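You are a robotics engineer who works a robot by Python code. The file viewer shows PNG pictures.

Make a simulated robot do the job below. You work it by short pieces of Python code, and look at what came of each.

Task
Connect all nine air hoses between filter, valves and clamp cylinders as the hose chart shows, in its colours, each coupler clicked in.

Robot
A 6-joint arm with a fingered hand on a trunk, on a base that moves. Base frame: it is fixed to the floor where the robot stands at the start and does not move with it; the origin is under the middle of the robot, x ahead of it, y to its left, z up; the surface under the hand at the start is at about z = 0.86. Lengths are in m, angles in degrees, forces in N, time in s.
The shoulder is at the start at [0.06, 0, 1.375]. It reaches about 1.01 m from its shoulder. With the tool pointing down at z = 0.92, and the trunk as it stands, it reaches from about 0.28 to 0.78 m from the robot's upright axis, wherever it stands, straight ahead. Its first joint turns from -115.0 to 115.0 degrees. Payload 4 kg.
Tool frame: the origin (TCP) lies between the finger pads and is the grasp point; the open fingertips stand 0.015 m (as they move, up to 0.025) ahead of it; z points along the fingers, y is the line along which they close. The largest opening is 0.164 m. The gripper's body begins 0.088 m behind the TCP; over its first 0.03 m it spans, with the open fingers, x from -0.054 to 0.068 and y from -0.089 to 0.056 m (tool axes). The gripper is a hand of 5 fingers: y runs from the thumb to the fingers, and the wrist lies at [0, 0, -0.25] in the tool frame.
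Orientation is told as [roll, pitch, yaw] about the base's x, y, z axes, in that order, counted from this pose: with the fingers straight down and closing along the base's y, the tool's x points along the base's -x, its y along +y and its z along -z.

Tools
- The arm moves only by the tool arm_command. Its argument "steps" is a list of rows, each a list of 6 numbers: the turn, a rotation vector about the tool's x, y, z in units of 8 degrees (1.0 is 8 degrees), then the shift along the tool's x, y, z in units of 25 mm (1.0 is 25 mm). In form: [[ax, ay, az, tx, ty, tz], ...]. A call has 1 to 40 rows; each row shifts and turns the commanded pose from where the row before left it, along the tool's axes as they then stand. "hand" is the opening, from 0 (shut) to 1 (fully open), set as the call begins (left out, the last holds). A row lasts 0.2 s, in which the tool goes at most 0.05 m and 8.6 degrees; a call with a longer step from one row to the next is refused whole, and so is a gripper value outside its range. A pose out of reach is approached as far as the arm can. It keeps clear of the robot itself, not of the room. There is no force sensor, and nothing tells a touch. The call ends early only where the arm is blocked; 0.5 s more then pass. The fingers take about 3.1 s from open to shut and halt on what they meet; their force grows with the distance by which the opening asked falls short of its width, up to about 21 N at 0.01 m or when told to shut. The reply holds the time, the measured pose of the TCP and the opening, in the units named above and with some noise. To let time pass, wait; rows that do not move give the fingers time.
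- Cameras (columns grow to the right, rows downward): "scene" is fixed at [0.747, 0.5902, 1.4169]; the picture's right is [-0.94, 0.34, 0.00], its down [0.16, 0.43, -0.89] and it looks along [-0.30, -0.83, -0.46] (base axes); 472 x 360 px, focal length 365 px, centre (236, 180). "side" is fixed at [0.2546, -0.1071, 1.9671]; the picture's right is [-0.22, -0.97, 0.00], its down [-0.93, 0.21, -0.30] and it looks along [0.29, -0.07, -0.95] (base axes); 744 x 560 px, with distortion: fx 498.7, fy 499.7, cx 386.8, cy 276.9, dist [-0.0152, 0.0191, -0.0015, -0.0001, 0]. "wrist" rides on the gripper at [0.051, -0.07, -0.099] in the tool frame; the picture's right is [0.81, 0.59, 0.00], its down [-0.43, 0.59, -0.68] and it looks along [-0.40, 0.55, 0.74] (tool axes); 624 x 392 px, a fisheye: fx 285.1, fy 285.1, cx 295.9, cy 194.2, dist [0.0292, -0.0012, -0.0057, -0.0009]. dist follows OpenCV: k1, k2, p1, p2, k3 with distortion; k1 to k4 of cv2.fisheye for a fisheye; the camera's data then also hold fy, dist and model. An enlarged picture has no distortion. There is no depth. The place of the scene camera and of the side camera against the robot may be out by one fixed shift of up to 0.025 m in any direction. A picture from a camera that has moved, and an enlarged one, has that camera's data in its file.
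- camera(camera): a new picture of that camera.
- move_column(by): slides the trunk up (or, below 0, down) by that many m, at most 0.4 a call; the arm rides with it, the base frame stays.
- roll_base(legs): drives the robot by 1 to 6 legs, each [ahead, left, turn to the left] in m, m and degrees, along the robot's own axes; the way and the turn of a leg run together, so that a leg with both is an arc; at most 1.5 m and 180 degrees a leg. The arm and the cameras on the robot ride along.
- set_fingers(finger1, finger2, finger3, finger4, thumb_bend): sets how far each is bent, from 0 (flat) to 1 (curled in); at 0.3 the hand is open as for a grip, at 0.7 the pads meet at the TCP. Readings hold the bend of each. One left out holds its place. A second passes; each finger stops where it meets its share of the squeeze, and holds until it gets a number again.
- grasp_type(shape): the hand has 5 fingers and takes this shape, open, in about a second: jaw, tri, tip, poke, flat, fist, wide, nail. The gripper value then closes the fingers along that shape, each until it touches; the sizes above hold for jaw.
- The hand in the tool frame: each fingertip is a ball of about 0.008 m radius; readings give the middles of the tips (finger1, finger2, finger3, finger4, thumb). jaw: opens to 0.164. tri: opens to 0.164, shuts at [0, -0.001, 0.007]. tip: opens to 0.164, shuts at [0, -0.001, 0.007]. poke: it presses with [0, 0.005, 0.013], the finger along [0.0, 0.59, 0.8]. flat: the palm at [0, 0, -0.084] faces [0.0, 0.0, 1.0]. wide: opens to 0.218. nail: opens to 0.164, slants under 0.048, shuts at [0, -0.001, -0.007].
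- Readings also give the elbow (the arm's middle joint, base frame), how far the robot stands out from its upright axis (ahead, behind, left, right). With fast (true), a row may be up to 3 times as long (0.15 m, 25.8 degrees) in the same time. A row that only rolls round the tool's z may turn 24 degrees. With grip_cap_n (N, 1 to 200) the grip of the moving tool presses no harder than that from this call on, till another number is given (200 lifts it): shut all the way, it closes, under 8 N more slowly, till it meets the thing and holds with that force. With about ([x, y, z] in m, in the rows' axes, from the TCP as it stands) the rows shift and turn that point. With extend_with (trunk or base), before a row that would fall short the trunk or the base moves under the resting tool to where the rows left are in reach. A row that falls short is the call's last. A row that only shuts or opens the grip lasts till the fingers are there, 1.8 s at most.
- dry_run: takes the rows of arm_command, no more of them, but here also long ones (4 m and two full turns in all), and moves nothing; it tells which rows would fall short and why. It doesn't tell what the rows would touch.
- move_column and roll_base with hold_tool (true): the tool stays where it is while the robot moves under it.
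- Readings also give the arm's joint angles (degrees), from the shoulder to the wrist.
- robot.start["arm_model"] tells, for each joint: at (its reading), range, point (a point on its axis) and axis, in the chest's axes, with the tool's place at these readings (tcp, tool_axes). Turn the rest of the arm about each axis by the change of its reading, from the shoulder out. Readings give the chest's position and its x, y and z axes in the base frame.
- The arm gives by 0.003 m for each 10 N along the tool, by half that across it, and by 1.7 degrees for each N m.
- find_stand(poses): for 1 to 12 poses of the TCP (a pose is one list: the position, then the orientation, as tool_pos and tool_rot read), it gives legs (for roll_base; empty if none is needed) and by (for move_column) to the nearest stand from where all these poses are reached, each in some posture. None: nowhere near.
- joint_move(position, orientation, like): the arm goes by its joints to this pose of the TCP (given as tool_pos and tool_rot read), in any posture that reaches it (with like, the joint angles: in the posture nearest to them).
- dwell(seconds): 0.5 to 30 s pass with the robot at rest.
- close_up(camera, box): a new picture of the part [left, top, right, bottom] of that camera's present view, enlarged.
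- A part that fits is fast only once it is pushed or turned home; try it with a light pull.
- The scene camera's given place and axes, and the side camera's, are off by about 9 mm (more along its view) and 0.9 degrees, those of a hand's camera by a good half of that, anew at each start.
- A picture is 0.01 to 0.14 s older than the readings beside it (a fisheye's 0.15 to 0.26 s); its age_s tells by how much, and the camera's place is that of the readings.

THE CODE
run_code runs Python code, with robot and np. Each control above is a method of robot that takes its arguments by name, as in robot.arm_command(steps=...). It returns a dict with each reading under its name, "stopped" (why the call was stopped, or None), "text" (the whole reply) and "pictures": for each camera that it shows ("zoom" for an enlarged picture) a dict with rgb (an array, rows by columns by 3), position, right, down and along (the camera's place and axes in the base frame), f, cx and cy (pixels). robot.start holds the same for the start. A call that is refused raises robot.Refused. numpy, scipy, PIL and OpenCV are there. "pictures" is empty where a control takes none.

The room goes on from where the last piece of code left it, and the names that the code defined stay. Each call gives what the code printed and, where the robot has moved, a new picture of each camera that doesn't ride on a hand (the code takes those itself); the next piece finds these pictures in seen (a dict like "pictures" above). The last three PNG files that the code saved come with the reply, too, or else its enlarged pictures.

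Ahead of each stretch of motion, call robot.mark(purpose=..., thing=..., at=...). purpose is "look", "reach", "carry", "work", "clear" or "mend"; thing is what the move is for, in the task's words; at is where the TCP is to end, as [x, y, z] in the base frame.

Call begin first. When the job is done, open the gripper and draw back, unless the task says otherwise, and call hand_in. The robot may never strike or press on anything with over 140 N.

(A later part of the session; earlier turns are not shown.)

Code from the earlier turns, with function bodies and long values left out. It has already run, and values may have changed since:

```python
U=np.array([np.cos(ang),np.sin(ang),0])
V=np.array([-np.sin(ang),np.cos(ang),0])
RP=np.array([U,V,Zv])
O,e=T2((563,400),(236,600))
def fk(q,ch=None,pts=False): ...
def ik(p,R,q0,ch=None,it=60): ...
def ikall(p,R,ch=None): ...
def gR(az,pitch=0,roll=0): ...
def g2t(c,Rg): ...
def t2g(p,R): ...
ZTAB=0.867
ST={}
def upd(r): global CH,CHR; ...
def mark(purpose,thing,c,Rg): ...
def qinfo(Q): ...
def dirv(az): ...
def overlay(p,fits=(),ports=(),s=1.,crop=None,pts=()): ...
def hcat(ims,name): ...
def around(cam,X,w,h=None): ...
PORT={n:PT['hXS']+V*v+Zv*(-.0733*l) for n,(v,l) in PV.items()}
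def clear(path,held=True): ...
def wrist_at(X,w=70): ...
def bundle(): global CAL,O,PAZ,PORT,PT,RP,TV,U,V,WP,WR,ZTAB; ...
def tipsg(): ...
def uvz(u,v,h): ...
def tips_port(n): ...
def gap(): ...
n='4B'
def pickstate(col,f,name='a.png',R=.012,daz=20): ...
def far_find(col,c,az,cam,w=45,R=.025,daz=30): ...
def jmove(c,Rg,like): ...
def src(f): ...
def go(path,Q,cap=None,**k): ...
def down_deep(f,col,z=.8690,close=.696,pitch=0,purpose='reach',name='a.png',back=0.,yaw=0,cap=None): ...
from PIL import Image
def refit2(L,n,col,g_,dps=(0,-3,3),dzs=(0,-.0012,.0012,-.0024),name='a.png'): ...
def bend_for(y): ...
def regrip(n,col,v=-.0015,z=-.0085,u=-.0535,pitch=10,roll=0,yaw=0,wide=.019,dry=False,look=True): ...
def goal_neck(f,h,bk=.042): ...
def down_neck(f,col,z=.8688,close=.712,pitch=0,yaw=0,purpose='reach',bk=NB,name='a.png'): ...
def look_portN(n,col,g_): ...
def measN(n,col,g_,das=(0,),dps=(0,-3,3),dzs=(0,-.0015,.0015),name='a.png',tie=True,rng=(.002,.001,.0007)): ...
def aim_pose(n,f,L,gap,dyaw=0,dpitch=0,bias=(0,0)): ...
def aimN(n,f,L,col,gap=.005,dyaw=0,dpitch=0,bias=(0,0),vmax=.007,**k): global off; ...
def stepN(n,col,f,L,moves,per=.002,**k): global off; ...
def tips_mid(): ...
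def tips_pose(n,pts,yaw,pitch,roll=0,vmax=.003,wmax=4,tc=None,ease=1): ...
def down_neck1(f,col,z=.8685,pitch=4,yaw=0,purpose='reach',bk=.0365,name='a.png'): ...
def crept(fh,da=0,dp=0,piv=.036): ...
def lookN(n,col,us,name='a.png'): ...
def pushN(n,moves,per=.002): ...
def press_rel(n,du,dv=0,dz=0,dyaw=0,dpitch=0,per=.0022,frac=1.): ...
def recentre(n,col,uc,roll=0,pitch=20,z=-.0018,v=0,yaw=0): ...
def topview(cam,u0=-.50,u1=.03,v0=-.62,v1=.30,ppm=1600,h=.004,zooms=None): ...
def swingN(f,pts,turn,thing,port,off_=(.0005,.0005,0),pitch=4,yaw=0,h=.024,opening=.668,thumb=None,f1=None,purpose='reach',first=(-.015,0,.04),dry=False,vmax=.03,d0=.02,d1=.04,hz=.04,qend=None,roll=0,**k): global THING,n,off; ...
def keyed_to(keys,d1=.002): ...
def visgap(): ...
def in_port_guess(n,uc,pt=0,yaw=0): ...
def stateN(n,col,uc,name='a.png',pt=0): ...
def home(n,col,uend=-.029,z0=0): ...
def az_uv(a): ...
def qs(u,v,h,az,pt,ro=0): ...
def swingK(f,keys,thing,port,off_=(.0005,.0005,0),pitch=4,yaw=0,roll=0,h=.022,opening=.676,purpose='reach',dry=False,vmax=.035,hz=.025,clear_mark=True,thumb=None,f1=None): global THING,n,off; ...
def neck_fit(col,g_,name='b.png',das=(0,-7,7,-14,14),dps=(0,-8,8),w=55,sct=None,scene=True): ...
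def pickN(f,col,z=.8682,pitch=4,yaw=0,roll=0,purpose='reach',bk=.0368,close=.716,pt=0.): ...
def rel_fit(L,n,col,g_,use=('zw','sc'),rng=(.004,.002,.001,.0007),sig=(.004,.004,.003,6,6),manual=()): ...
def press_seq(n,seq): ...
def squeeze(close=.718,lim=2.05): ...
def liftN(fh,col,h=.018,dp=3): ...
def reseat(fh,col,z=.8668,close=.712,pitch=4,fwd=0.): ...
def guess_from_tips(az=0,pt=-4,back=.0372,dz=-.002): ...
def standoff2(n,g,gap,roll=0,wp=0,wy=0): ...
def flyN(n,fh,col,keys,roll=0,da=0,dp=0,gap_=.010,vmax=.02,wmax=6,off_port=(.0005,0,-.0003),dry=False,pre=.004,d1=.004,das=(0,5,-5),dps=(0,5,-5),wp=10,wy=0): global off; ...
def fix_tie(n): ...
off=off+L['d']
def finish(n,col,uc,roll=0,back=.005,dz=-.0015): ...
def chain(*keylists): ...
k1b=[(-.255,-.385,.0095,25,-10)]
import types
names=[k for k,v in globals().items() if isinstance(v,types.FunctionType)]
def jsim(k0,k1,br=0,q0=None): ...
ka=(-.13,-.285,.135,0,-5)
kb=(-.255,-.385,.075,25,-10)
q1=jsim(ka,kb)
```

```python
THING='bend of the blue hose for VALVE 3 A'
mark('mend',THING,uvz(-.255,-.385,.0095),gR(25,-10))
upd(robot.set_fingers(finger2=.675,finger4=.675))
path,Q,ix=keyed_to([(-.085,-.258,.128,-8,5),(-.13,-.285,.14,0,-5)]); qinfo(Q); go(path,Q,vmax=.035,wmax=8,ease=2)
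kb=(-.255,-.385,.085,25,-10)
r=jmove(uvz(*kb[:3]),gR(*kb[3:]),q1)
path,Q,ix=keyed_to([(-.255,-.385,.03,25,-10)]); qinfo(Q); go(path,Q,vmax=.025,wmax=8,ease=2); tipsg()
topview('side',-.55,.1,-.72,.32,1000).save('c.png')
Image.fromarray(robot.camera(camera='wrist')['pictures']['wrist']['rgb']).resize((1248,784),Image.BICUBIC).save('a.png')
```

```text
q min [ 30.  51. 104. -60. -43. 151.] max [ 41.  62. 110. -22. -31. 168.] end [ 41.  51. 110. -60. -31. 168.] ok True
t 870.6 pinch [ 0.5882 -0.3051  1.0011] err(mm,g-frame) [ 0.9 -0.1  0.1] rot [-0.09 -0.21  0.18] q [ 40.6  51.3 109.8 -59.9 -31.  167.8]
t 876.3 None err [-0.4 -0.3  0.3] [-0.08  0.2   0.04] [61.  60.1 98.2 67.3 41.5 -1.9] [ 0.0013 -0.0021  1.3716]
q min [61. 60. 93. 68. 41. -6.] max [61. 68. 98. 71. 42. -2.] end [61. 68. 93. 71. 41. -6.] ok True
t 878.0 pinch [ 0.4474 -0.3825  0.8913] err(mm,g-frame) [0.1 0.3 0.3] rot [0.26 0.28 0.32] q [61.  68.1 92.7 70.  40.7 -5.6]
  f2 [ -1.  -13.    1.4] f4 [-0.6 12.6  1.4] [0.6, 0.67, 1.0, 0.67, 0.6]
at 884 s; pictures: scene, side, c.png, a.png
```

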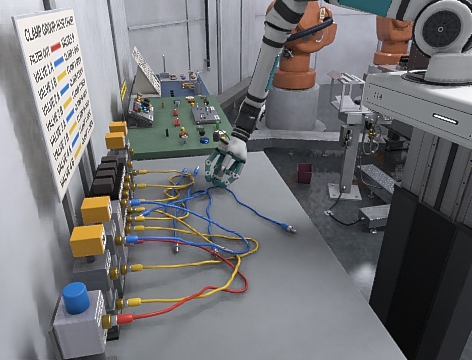

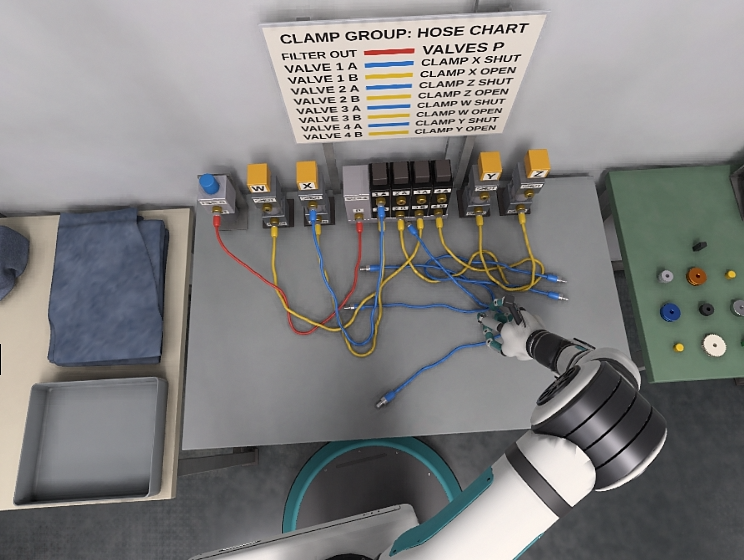

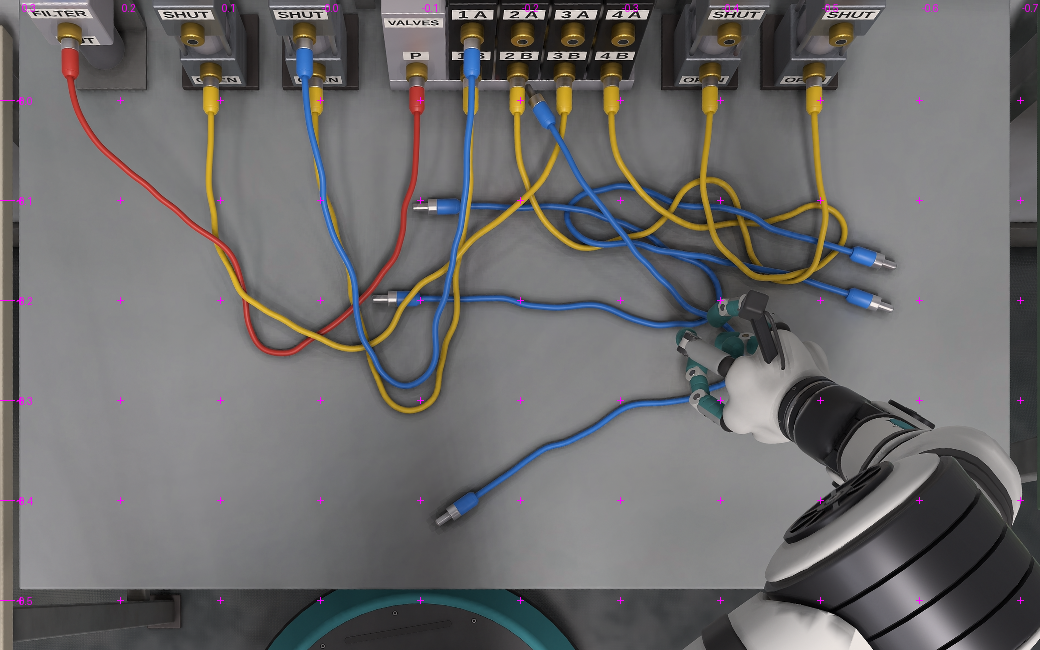

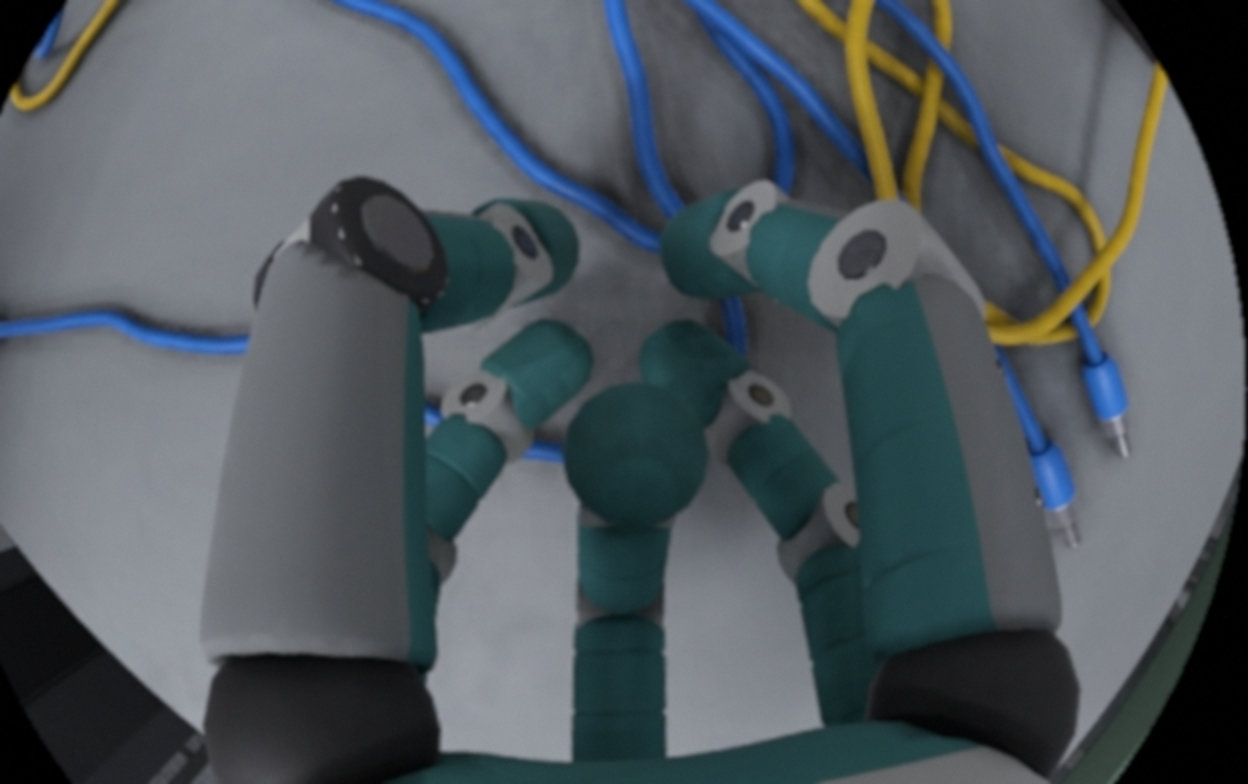

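```python
k2=[(-.30,-.43,.009,27,-10),(-.455,-.62,.009,28,-12)]
o=chain(k1b,k2)
path,Q,ix=keyed_to(k1b); go(path,Q,vmax=.012,wmax=6,ease=1)
mark('mend',THING+', drawn out from the valve block',uvz(*k2[-1][:3]),gR(28,-12))
path,Q,ix=keyed_to(k2); go(path,Q,vmax=.014,wmax=6); tipsg()
topview('side',-.55,.1,-.72,.32,1000).save('c.png')
topview('scene',-.55,.0,-.7,.0,1300).save('b.png')
```

```text
q min [61. 68. 90. 71. 40. -7.] max [61. 71. 93. 71. 41. -6.] end [61. 71. 90. 71. 40. -7.] ok True
q min [61. 71. 54. 36. 40. -7.] max [88. 86. 90. 71. 64.  5.] end [88. 86. 54. 36. 64.  5.] ok True
t 886.9 pinch [ 0.4472 -0.3829  0.87  ] err(mm,g-frame) [-0.1  0.1 -0.6] rot [0.13 0.18 0.1 ] q [61.  71.2 90.4 70.9 40.4 -6.7]
t 893.2 pinch [ 0.2113 -0.5821  0.8707] err(mm,g-frame) [-0.5 -0.5  0.6] rot [ 0.14 -0.07  0.14] q [88.1 85.5 53.2 35.9 64.2  5.3]
  f2 [ -1.  -13.    1.4] f4 [-0.6 12.6  1.4] [0.6, 0.67, 1.0, 0.67, 0.6]
at 898 s; pictures: scene, side, c.png, b.png
```

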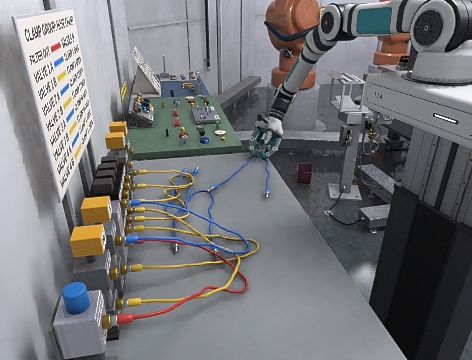

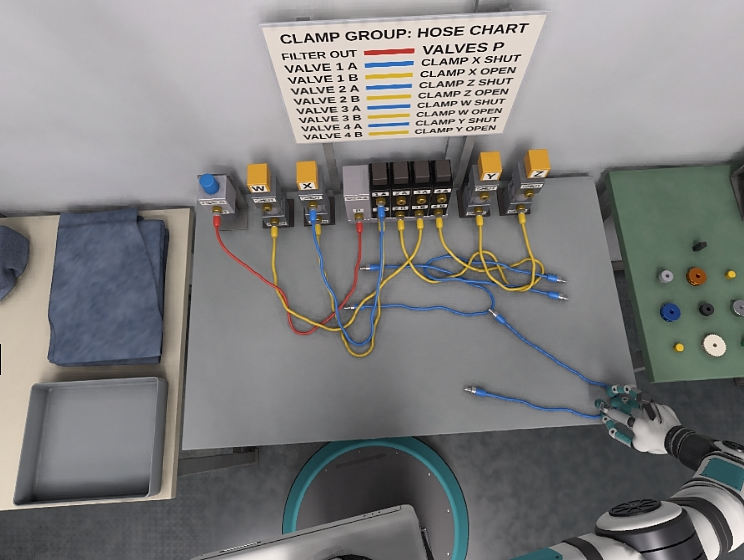

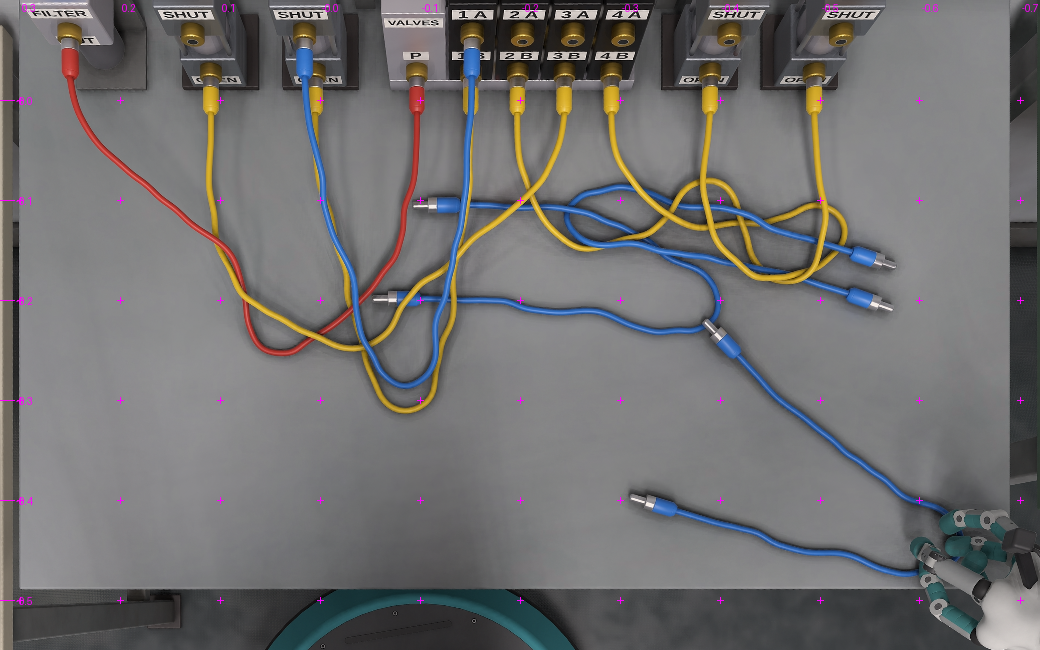

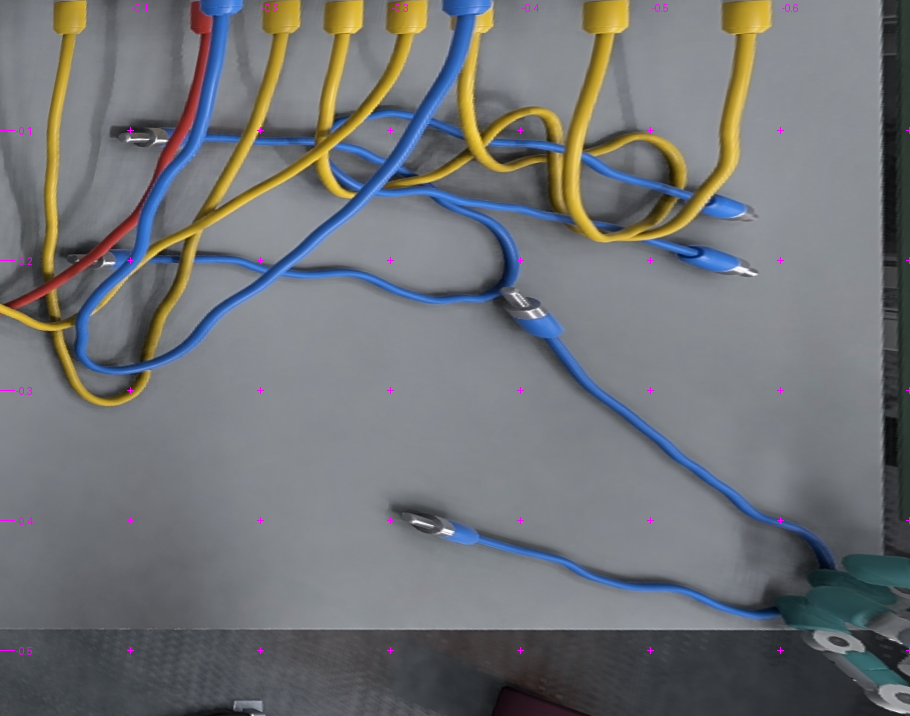

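```python
f,im=far_find('b',uvz(-.228,-.395,.0073),32,'side'); print(f['c'],f['az'],RP@(f['c']-O))
hcat([im,overlay(around('scene',f['c'],25),s=1.1)],'c.png')
```

```text
b collar uv [-0.2328 -0.3942] az 34.5 [63] 1.0
[ 0.4679 -0.3956  0.8683] 34.48987036147275 [-0.2328 -0.3942 -0.1152]
at 898 s; pictures: c.png
```

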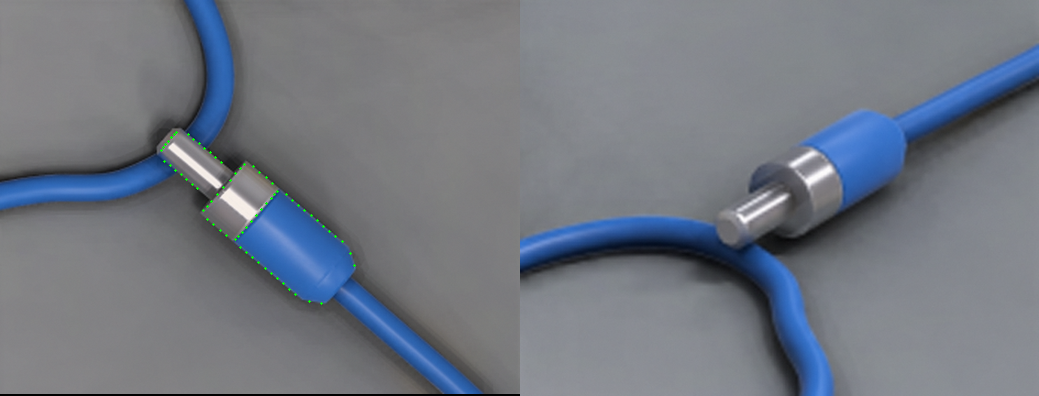

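```python
path,Q,ix=keyed_to([(-.460,-.632,.009,28,-12)]); go(path,Q,vmax=.008,wmax=6,ease=1)
f,im=far_find('b',f['c']-dirv(f['az'])*.011,f['az'],'side'); print(f['c'],f['az'],RP@(f['c']-O))
hcat([im,overlay(around('scene',f['c'],25),s=1.1)],'c.png')
keys=[(-.455,-.626,.033,28,-10),(-.37,-.54,.055,32,-2)]
swingK(f,keys,'blue hose coupler for VALVE 3 A','3A',opening=None,dry=True)
```

```text
t 898.7 pinch [ 0.2051 -0.593   0.8691] err(mm,g-frame) [ 0.5 -0.7 -0.8] rot [ 0.18 -0.15  0.18] q [88.7 87.6 48.8 35.  66.3  6.4]
b collar uv [-0.2375 -0.3972] az 35.4 [63] 1.0
[ 0.4627 -0.3979  0.8683] 35.36423837360636 [-0.2375 -0.3972 -0.1152]
q min [68. 78. 49. 35. 62. -6.] max [89. 87. 74. 60. 66.  6.] end [68. 81. 72. 60. 62. -6.] ok True
max u (mm) [-412. -401. -381. -360. -339. -318. -297. -277. -256. -235. -224.] worst -224
min h (mm) [-0. 22. 31. 36. 41. 44. 43. 41. 40. 36. 12.] worst 0
nose pitch [-12, -9, -7, -5, -3, -1, 0, 2, 3, 4, 4]
rows 11
at 900 s; pictures: scene, side, c.png
```

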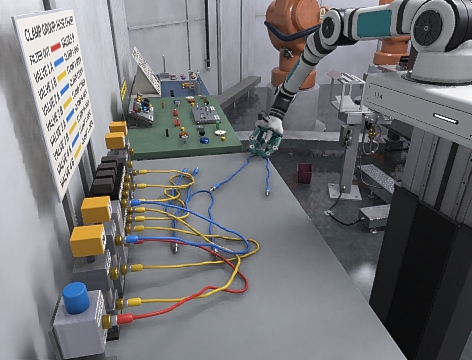

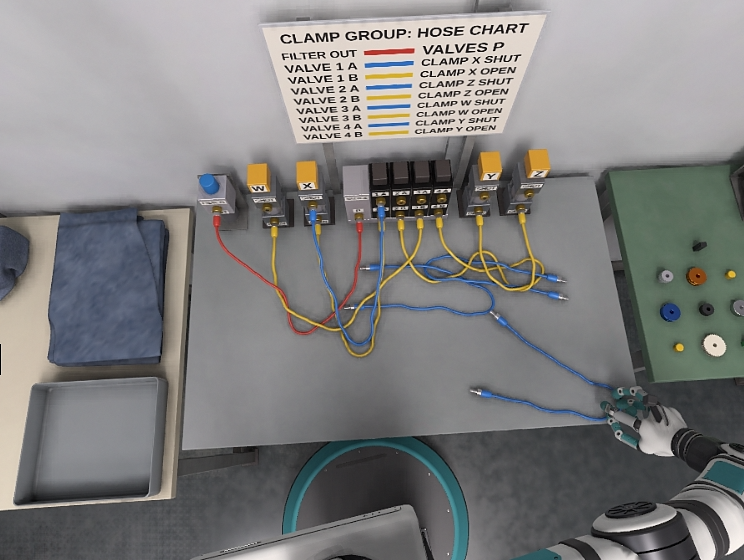

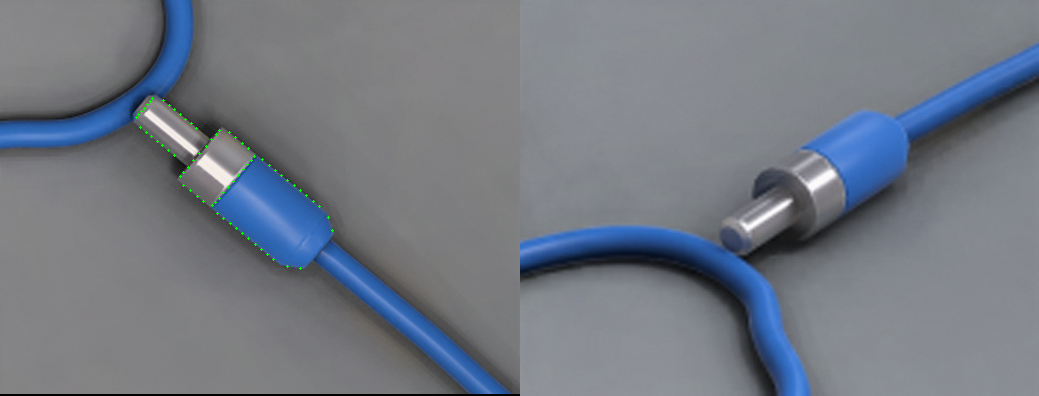

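```python
swingK(f,keys,'blue hose coupler for VALVE 3 A','3A',opening=None,purpose='mend')
f=pickstate('b',f)
```

```text
q min [68. 78. 49. 35. 62. -6.] max [89. 87. 74. 60. 66.  6.] end [68. 81. 72. 60. 62. -6.] ok True
t 903.1 pinch [ 0.4323 -0.4204  0.8836] err(mm,g-frame) [-0.3 -0.6  0.5] rot [-0.1  -0.04 -0.06] q [68.6 80.9 72.  59.6 62.5 -6.2]
  f2 [ -0.4 -13.    1. ] f4 [ 0.1 13.1  1.3] [0.6, 0.67, 1.0, 0.67, 0.6]
b collar uv [-0.2383 -0.3984] az 35.4 [68] 0.99
pinch goal in hand frame [ 13.4  -0.3 -15. ] daz -0.0 | hand higher than thought: camera -1.1 reading 0.5
at 903 s; pictures: scene, side, a.png
```

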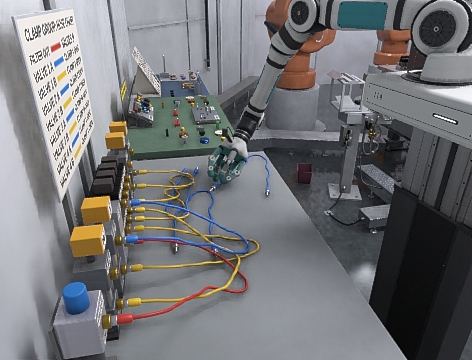

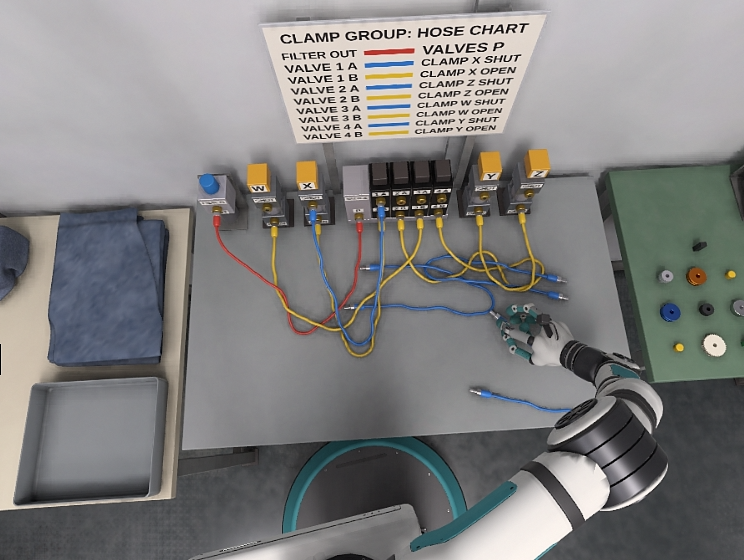

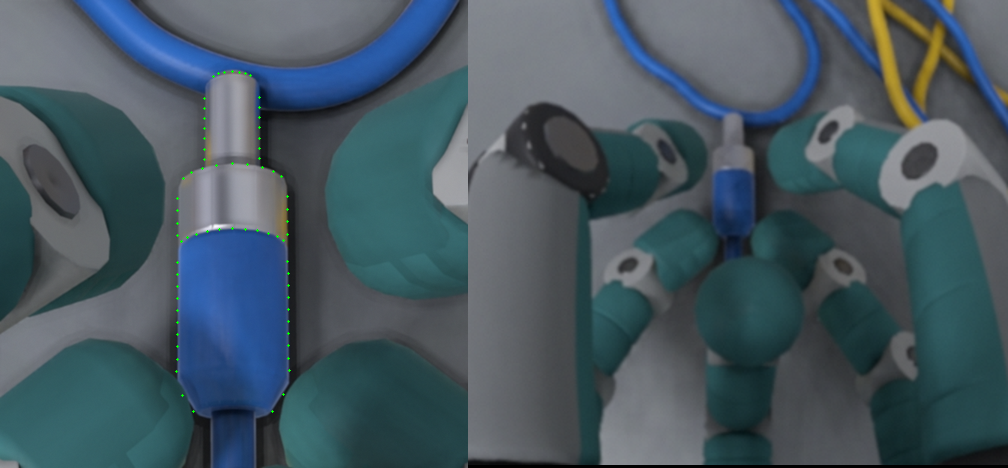

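```python
fh,ok=pickN(f,'b',bk=.0362,z=.8672,close=.714,purpose='mend'); print(ok)
```

```text
t 904.4 pinch [ 0.4316 -0.4204  0.8674] err(mm,g-frame) [-0.1  0.   0.4] rot [-0.1  -0.04 -0.05] q [68.8 83.5 69.3 59.5 62.6 -6.2]
  f2 [ -0.4 -13.    1. ] f4 [ 0.1 13.1  1.3] [0.6, 0.67, 1.0, 0.67, 0.6]
in hand: collar [36.3 -0.3 -1.5] yaw -0.1 pitch -4.1 | world pitch -0.1 | rear from tips [ 4.1 -0.3 -0.3] [64] 0.99 gap 26.0 vis 6.8
  f2 [ 1.8 -9.6  1.5] f4 [1.6 8.9 1.1] [0.6, 0.69, 1.0, 0.69, 0.6]
  vis 2.15
  f2 [ 1.8 -9.6  1.5] f4 [1.  9.5 2. ] [0.6, 0.69, 1.0, 0.69, 0.6]
  vis 2.22
t 906.8 pinch [ 0.4319 -0.4216  0.8682] err(mm,g-frame) [-0.6 -1.1  0.4] rot [-0.1  -0.04 -0.05] q [68.7 83.4 69.5 59.5 62.5 -6.2]
  f2 [ 1.8 -9.6  1.5] f4 [1.  9.5 2. ] [0.6, 0.69, 1.0, 0.69, 0.6]
  vis 2.26
in hand: collar [39.1 -0.2 -0.4] yaw 0.1 pitch -3.6 | world pitch 0.4 | rear from tips [ 5.4 -0.2 -0.2] [63] 0.94 gap 19.1 vis 2.3
True
at 909 s; pictures: scene, side, a.png, b.png
```

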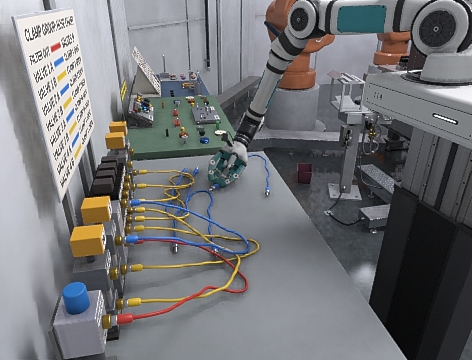

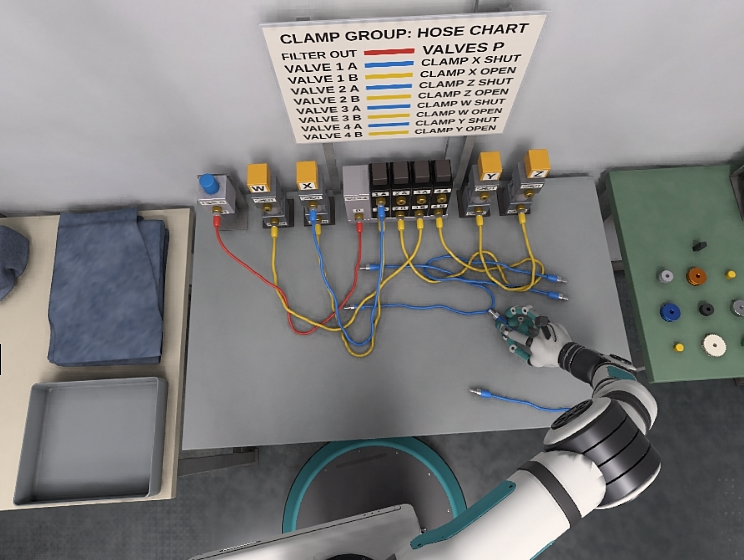

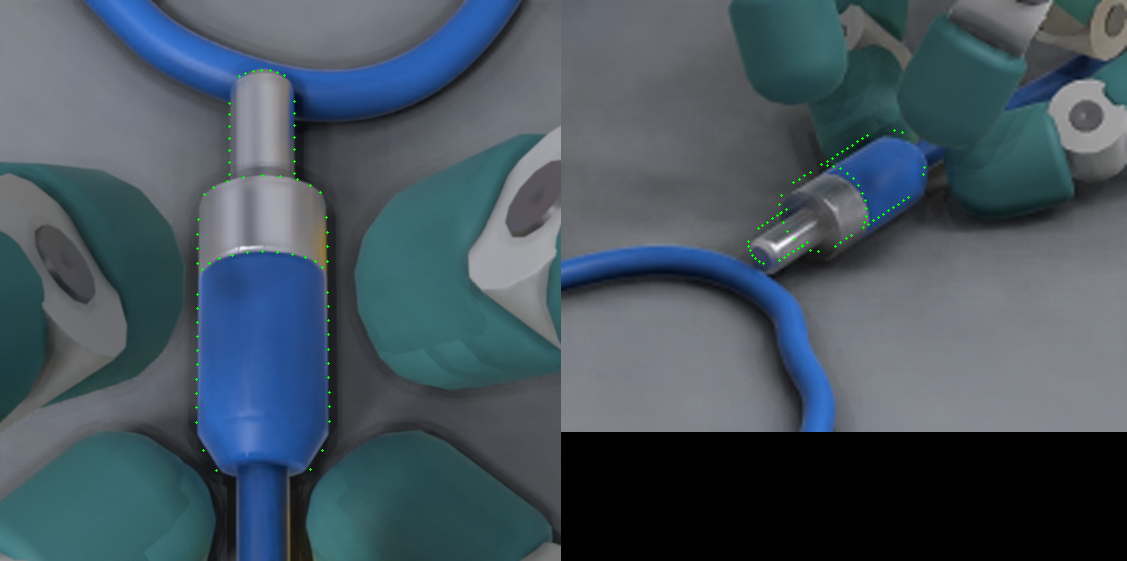

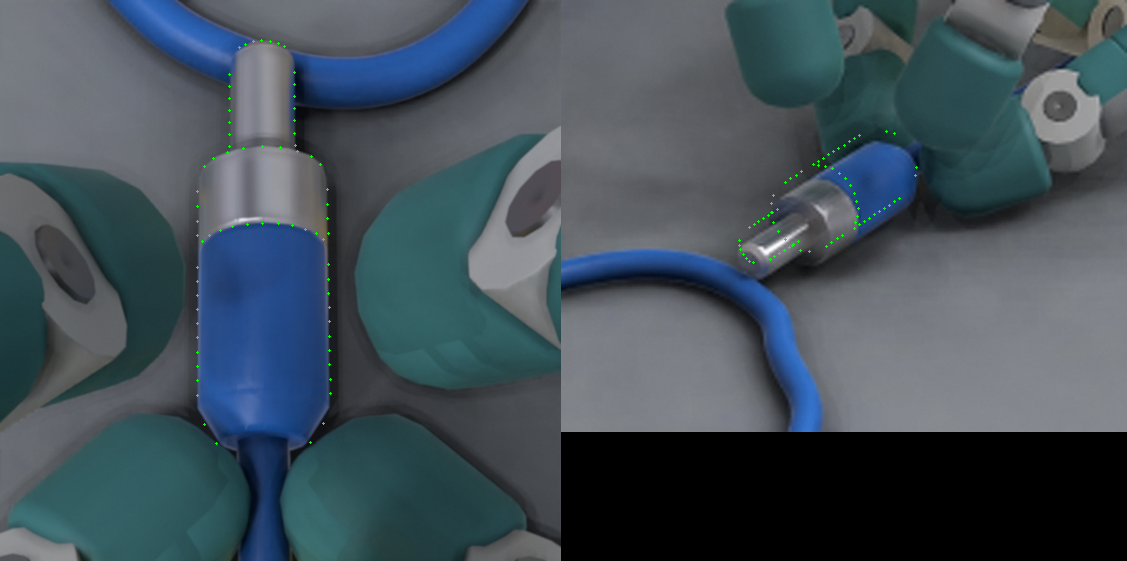

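```python
fh,ok=liftN(fh,'b')
keys=[(-.238,-.375,.068,38,15),(-.185,-.275,.128,38,24),(-.118,-.165,.168,26,28),(-.088,-.18,.162,10,24),(-.078,-.222,.14,-1,17)]
if ok: flyN(n,fh,'b',keys,da=3,dp=4,wp=9,wy=3,dry=True,off_port=(.0015,0,0))
```

```text
t 909.9 pinch [ 0.4323 -0.4205  0.886 ] err(mm,g-frame) [ 0.4 -0.5  0.2] rot [ 0.06  0.05 -0.1 ] q [69.4 82.4 70.1 60.4 65.6 -6.6]
  f2 [ 1.8 -9.6  1.5] f4 [1.  9.5 2. ] [0.6, 0.69, 1.0, 0.69, 0.6]
in hand: collar [39.3  1.5 -9.2] yaw 2.9 pitch -12.8 | world pitch -5.9 | rear from tips [ 6.4 -0.1 -3.8] [59] 0.94 gap 19.1 vis 2.3
held True
q min [ 32.  61.  70.  60.  57. -31.] max [ 69.  83. 109. 158.  75.  -7.] end [ 32.  66. 106. 158.  58. -31.] ok True
max u (mm) [-226. -213. -197. -181. -163. -144. -123. -102.  -61.  -42.  -28.] worst -28
min h (mm) [ 15.  40.  64.  82.  97. 110. 121. 132. 140. 133. 103.] worst 15
nose pitch [7, 12, 16, 20, 23, 25, 27, 28, 25, 17, 18]
rows 26
[[ 66  80  75  66  72 -10]
 [ 57  73  87  79  75 -15]
 [ 42  66 102 107  72 -23]
 [ 37  63 109 130  67 -28]
 [ 35  62 108 141  57 -27]]
at 912 s; pictures: scene, side, c.png
```

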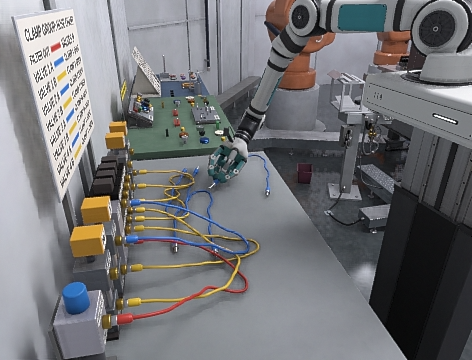

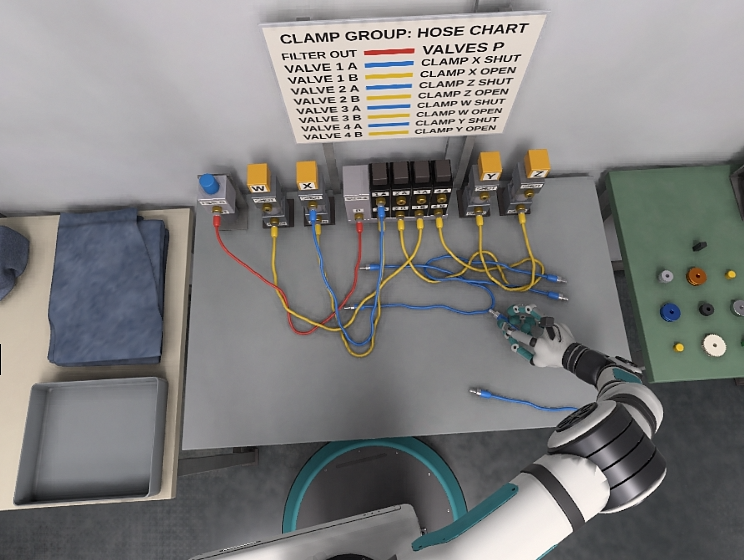

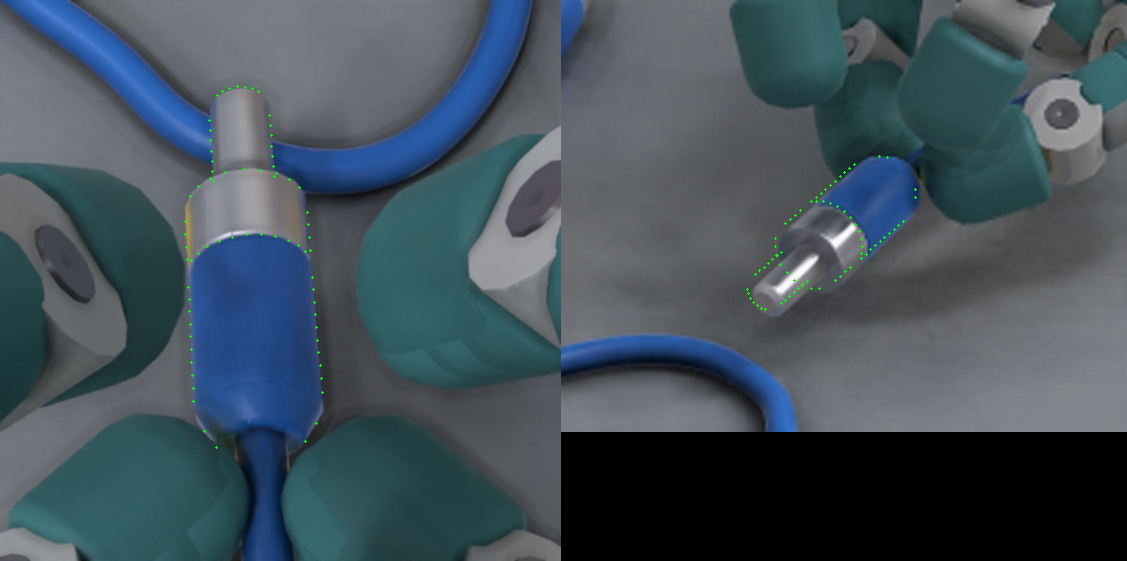

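```python
f,L=flyN(n,fh,'b',keys,da=1,dp=9,wp=9,wy=3,off_port=(.0015,0,0),dps=(0,5,-5,10))
```

```text
q min [ 32.  62.  70.  60.  51. -30.] max [ 69.  83. 110. 155.  75.  -7.] end [ 32.  63. 106. 155.  51. -30.] ok True
t 918.0 pinch [ 0.658  -0.2737  0.9772] err(mm,g-frame) [ 1.1 -0.3  1.2] rot [-0.07 -0.03  0.33] q [ 32.1  63.1 106.4 154.7  51.4 -30. ]
  f2 [ 1.8 -9.6  1.5] f4 [1.  9.5 2. ] [0.6, 0.69, 1.0, 0.69, 0.6]
vis 2.33
scene tie [-0.6 -0.   0.1] 17 -0.06
cam shift [-0.8 -0.3 -0.8] hole (boss [-0.4 -0.3 -0.4]) slide -1.7 | tip u,v,z [-13.9   8.1   0.5] yaw 13.2 pitch 9.4 [22, 47] 0.91 | in hand [37.6  8.  -1.9] 14.0 -3.3
gap 19.1
at 918 s; pictures: scene, side, a.png
```

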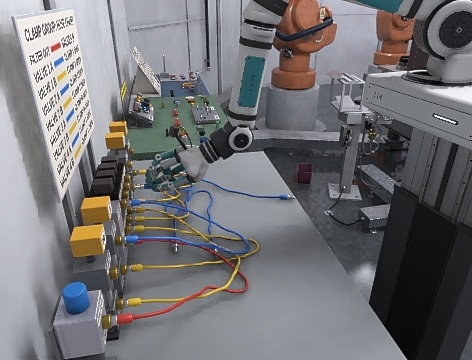

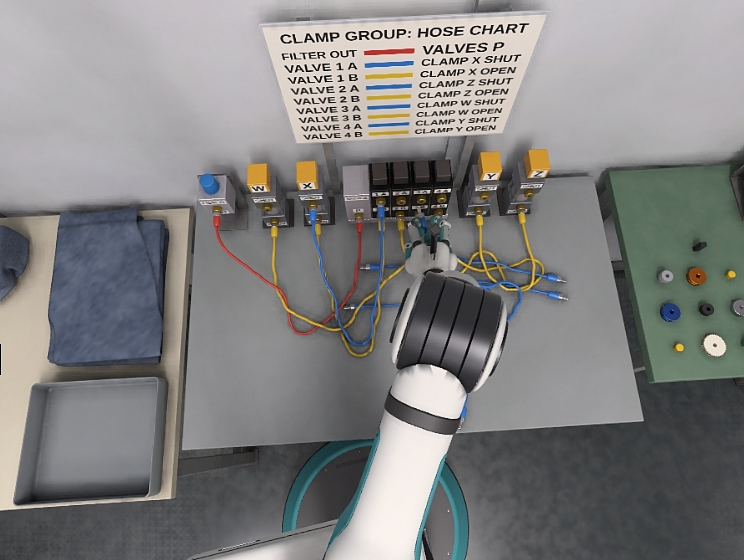

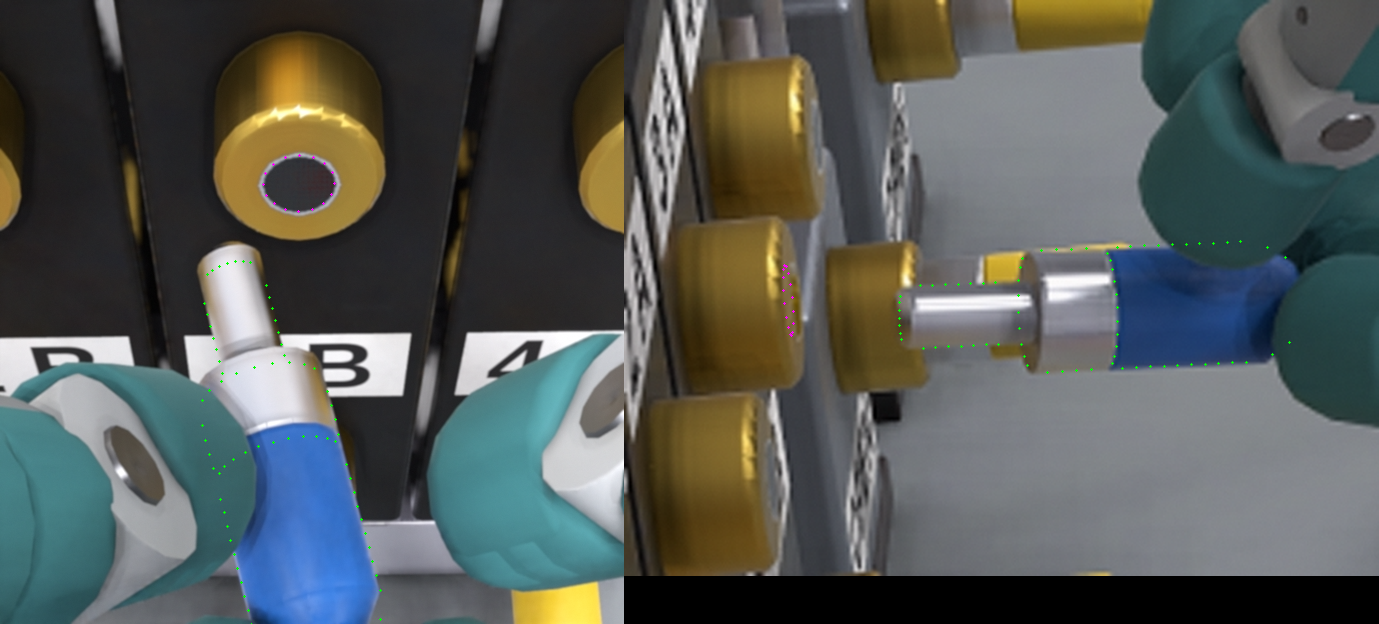

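```python
fix_tie(n)
g0=dict(c=np.array([.0385,.008,.0]),az=14,pt=-1)
f,L=measN(n,'b',g0,das=(0,-2,2),dps=(0,2,-2),dzs=(0,.001),tie=False,rng=(.003,.002,.001,.0007))
```

```text
cam shift [-0.8 -0.3 -0.7] hole (boss [-0.6 -0.3 -0.5]) slide -4.0 | tip u,v,z [-13.3   8.4   0.7] yaw 13.2 pitch 9.4 [26, 48] 0.9 | in hand [38.2  8.3 -1.8] 14.0 -3.3
gap 19.1
at 918 s; pictures: a.png
```

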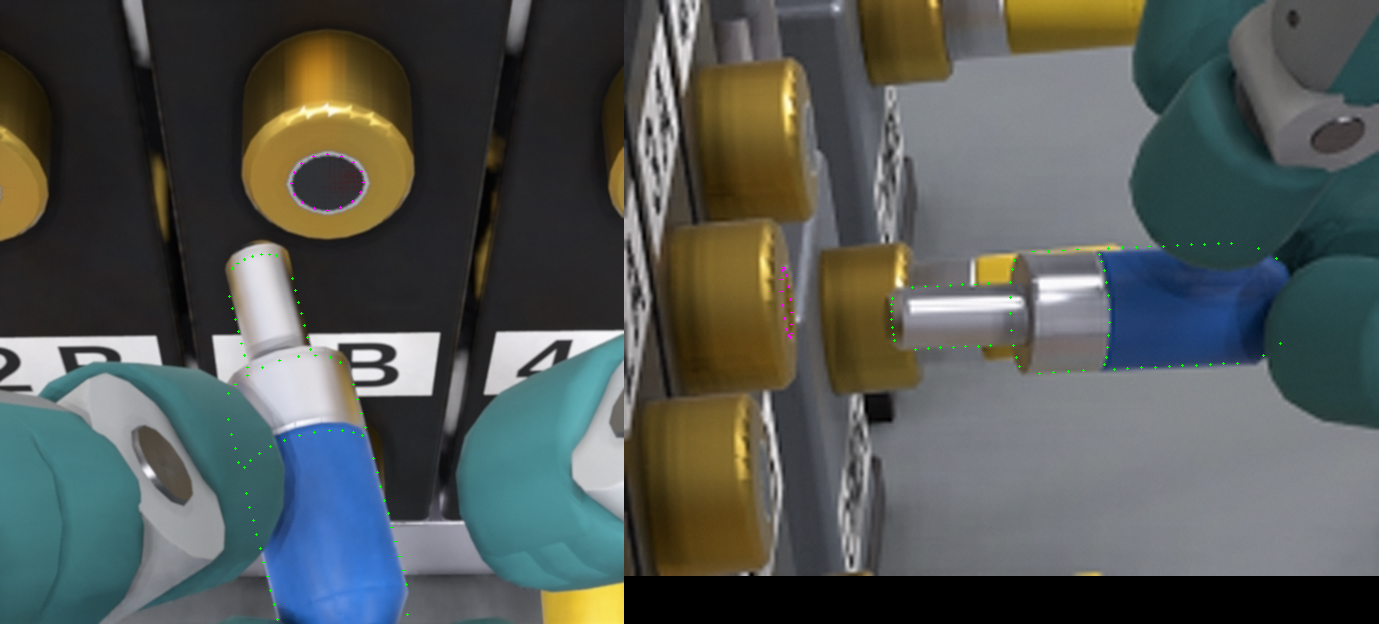

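```python
f,L=aimN(n,f,L,'b',gap=.0045,dyaw=0,dpitch=-3,rng=(.003,.002,.001,.0007)); print('vis %.2f'%visgap())
```

```text
q min [ 32.  62. 105. 153.  46. -30.] max [ 32.  63. 106. 155.  51. -28.] end [ 32.  62. 105. 153.  46. -28.] ok True
t 918.9 pinch [ 0.6639 -0.2829  0.9786] err(mm,g-frame) [-0.1  0.1  0.9] rot [-0.11 -0.16 -0.11] q [ 32.   61.8 104.8 153.8  45.8 -28.2]
  f2 [ 1.8 -9.6  1.5] f4 [1.  9.5 2. ] [0.6, 0.69, 1.0, 0.69, 0.6]
cam shift [0. 0. 0.] hole (boss [0.3 0.3 0.3]) slide -0.0 | tip u,v,z [-3.7  0.4  1.3] yaw 13.0 pitch 8.0 [45, 38] 0.98 | in hand [39.2  8.7 -1.1] 13.8 -1.8
gap 19.1
vis 2.37
at 920 s; pictures: scene, side, a.png
```

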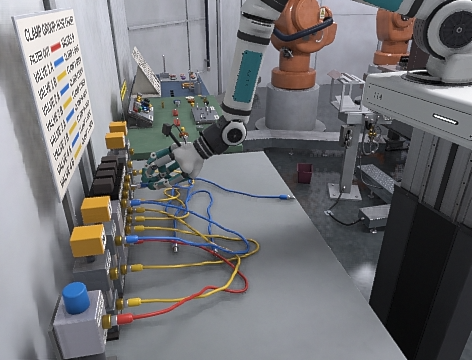

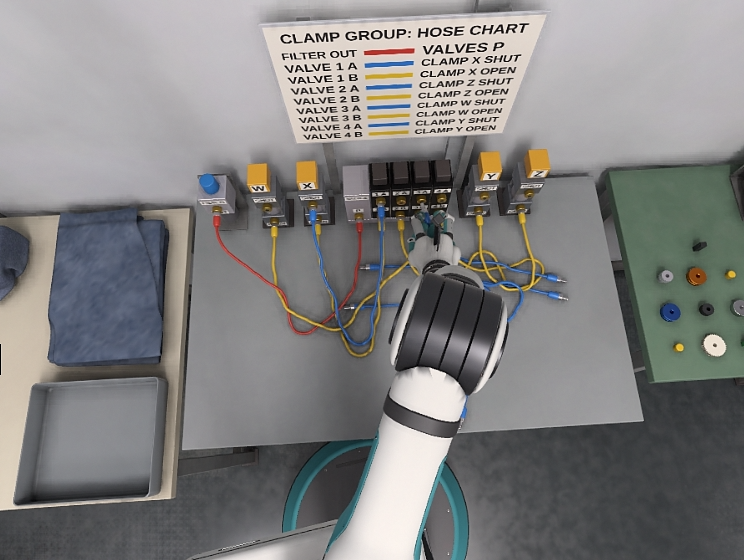

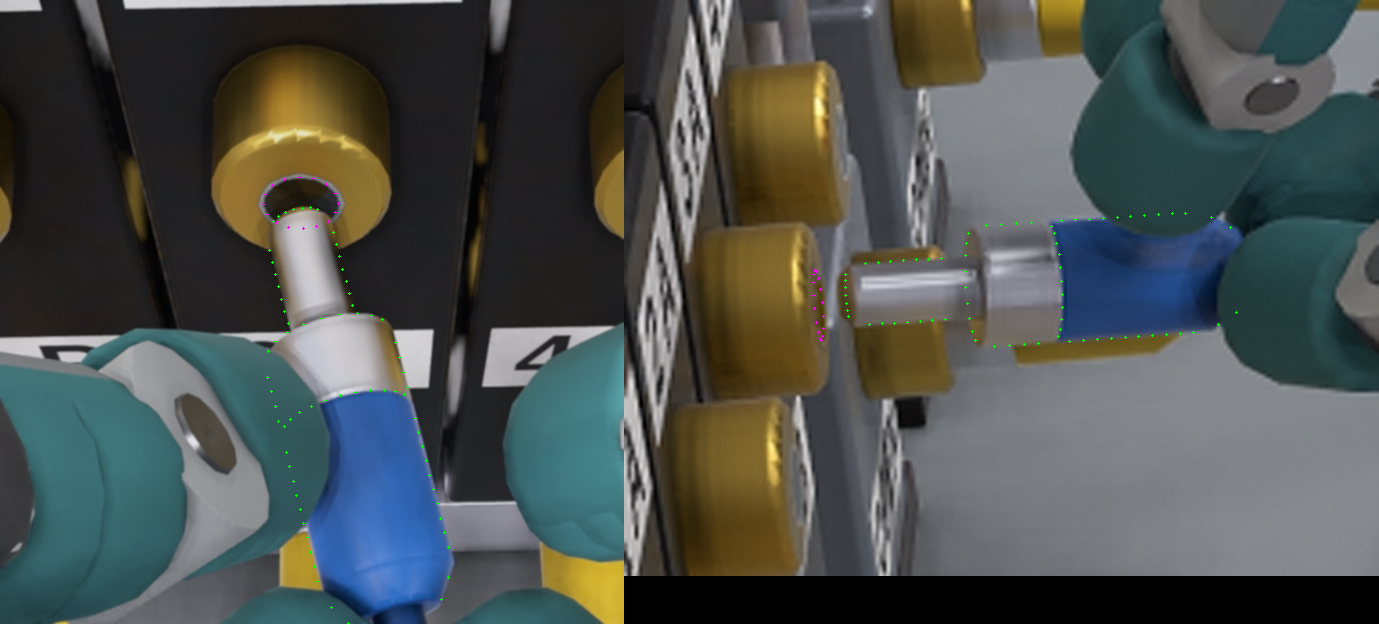

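```python
off=off+L['d']; L['d']=np.zeros(3)
tips_port(n)
press_seq(n,[(1.2,-.5,-1.4,0,0),(2.4,0,0,0,0),(2.6,.3,.2,0,0)])
z1=wrist_at(PORT[n]-U*.02,125); z2=around('scene',PORT[n]-U*.02,36)
hcat([overlay(z1,s=1),overlay(z2,s=1.5)],'a.png'); print('gap %.1f'%gap())
```

```text
tips mid (reading) [-57.  -10.9  -2.9] f2 [-56.7 -20.5  -3.2] f4 [-57.2  -1.4  -2.6]
t 921.5 pinch [ 0.6709 -0.2845  0.977 ] err(mm,g-frame) [ 0.8 -0.1  0.3] rot [-0.11 -0.16 -0.11] q [ 31.8  62.4 103.5 153.8  45.1 -27.9]
  f2 [ 1.8 -9.6  1.5] f4 [1.  9.5 2. ] [0.6, 0.69, 1.0, 0.69, 0.6]
   tips mid (reading) [-49.8 -11.4  -4.5] f2 [-49.6 -20.9  -4.8] f4 [-50.1  -1.8  -4.2]
gap 19.1
at 922 s; pictures: scene, side, a.png
```

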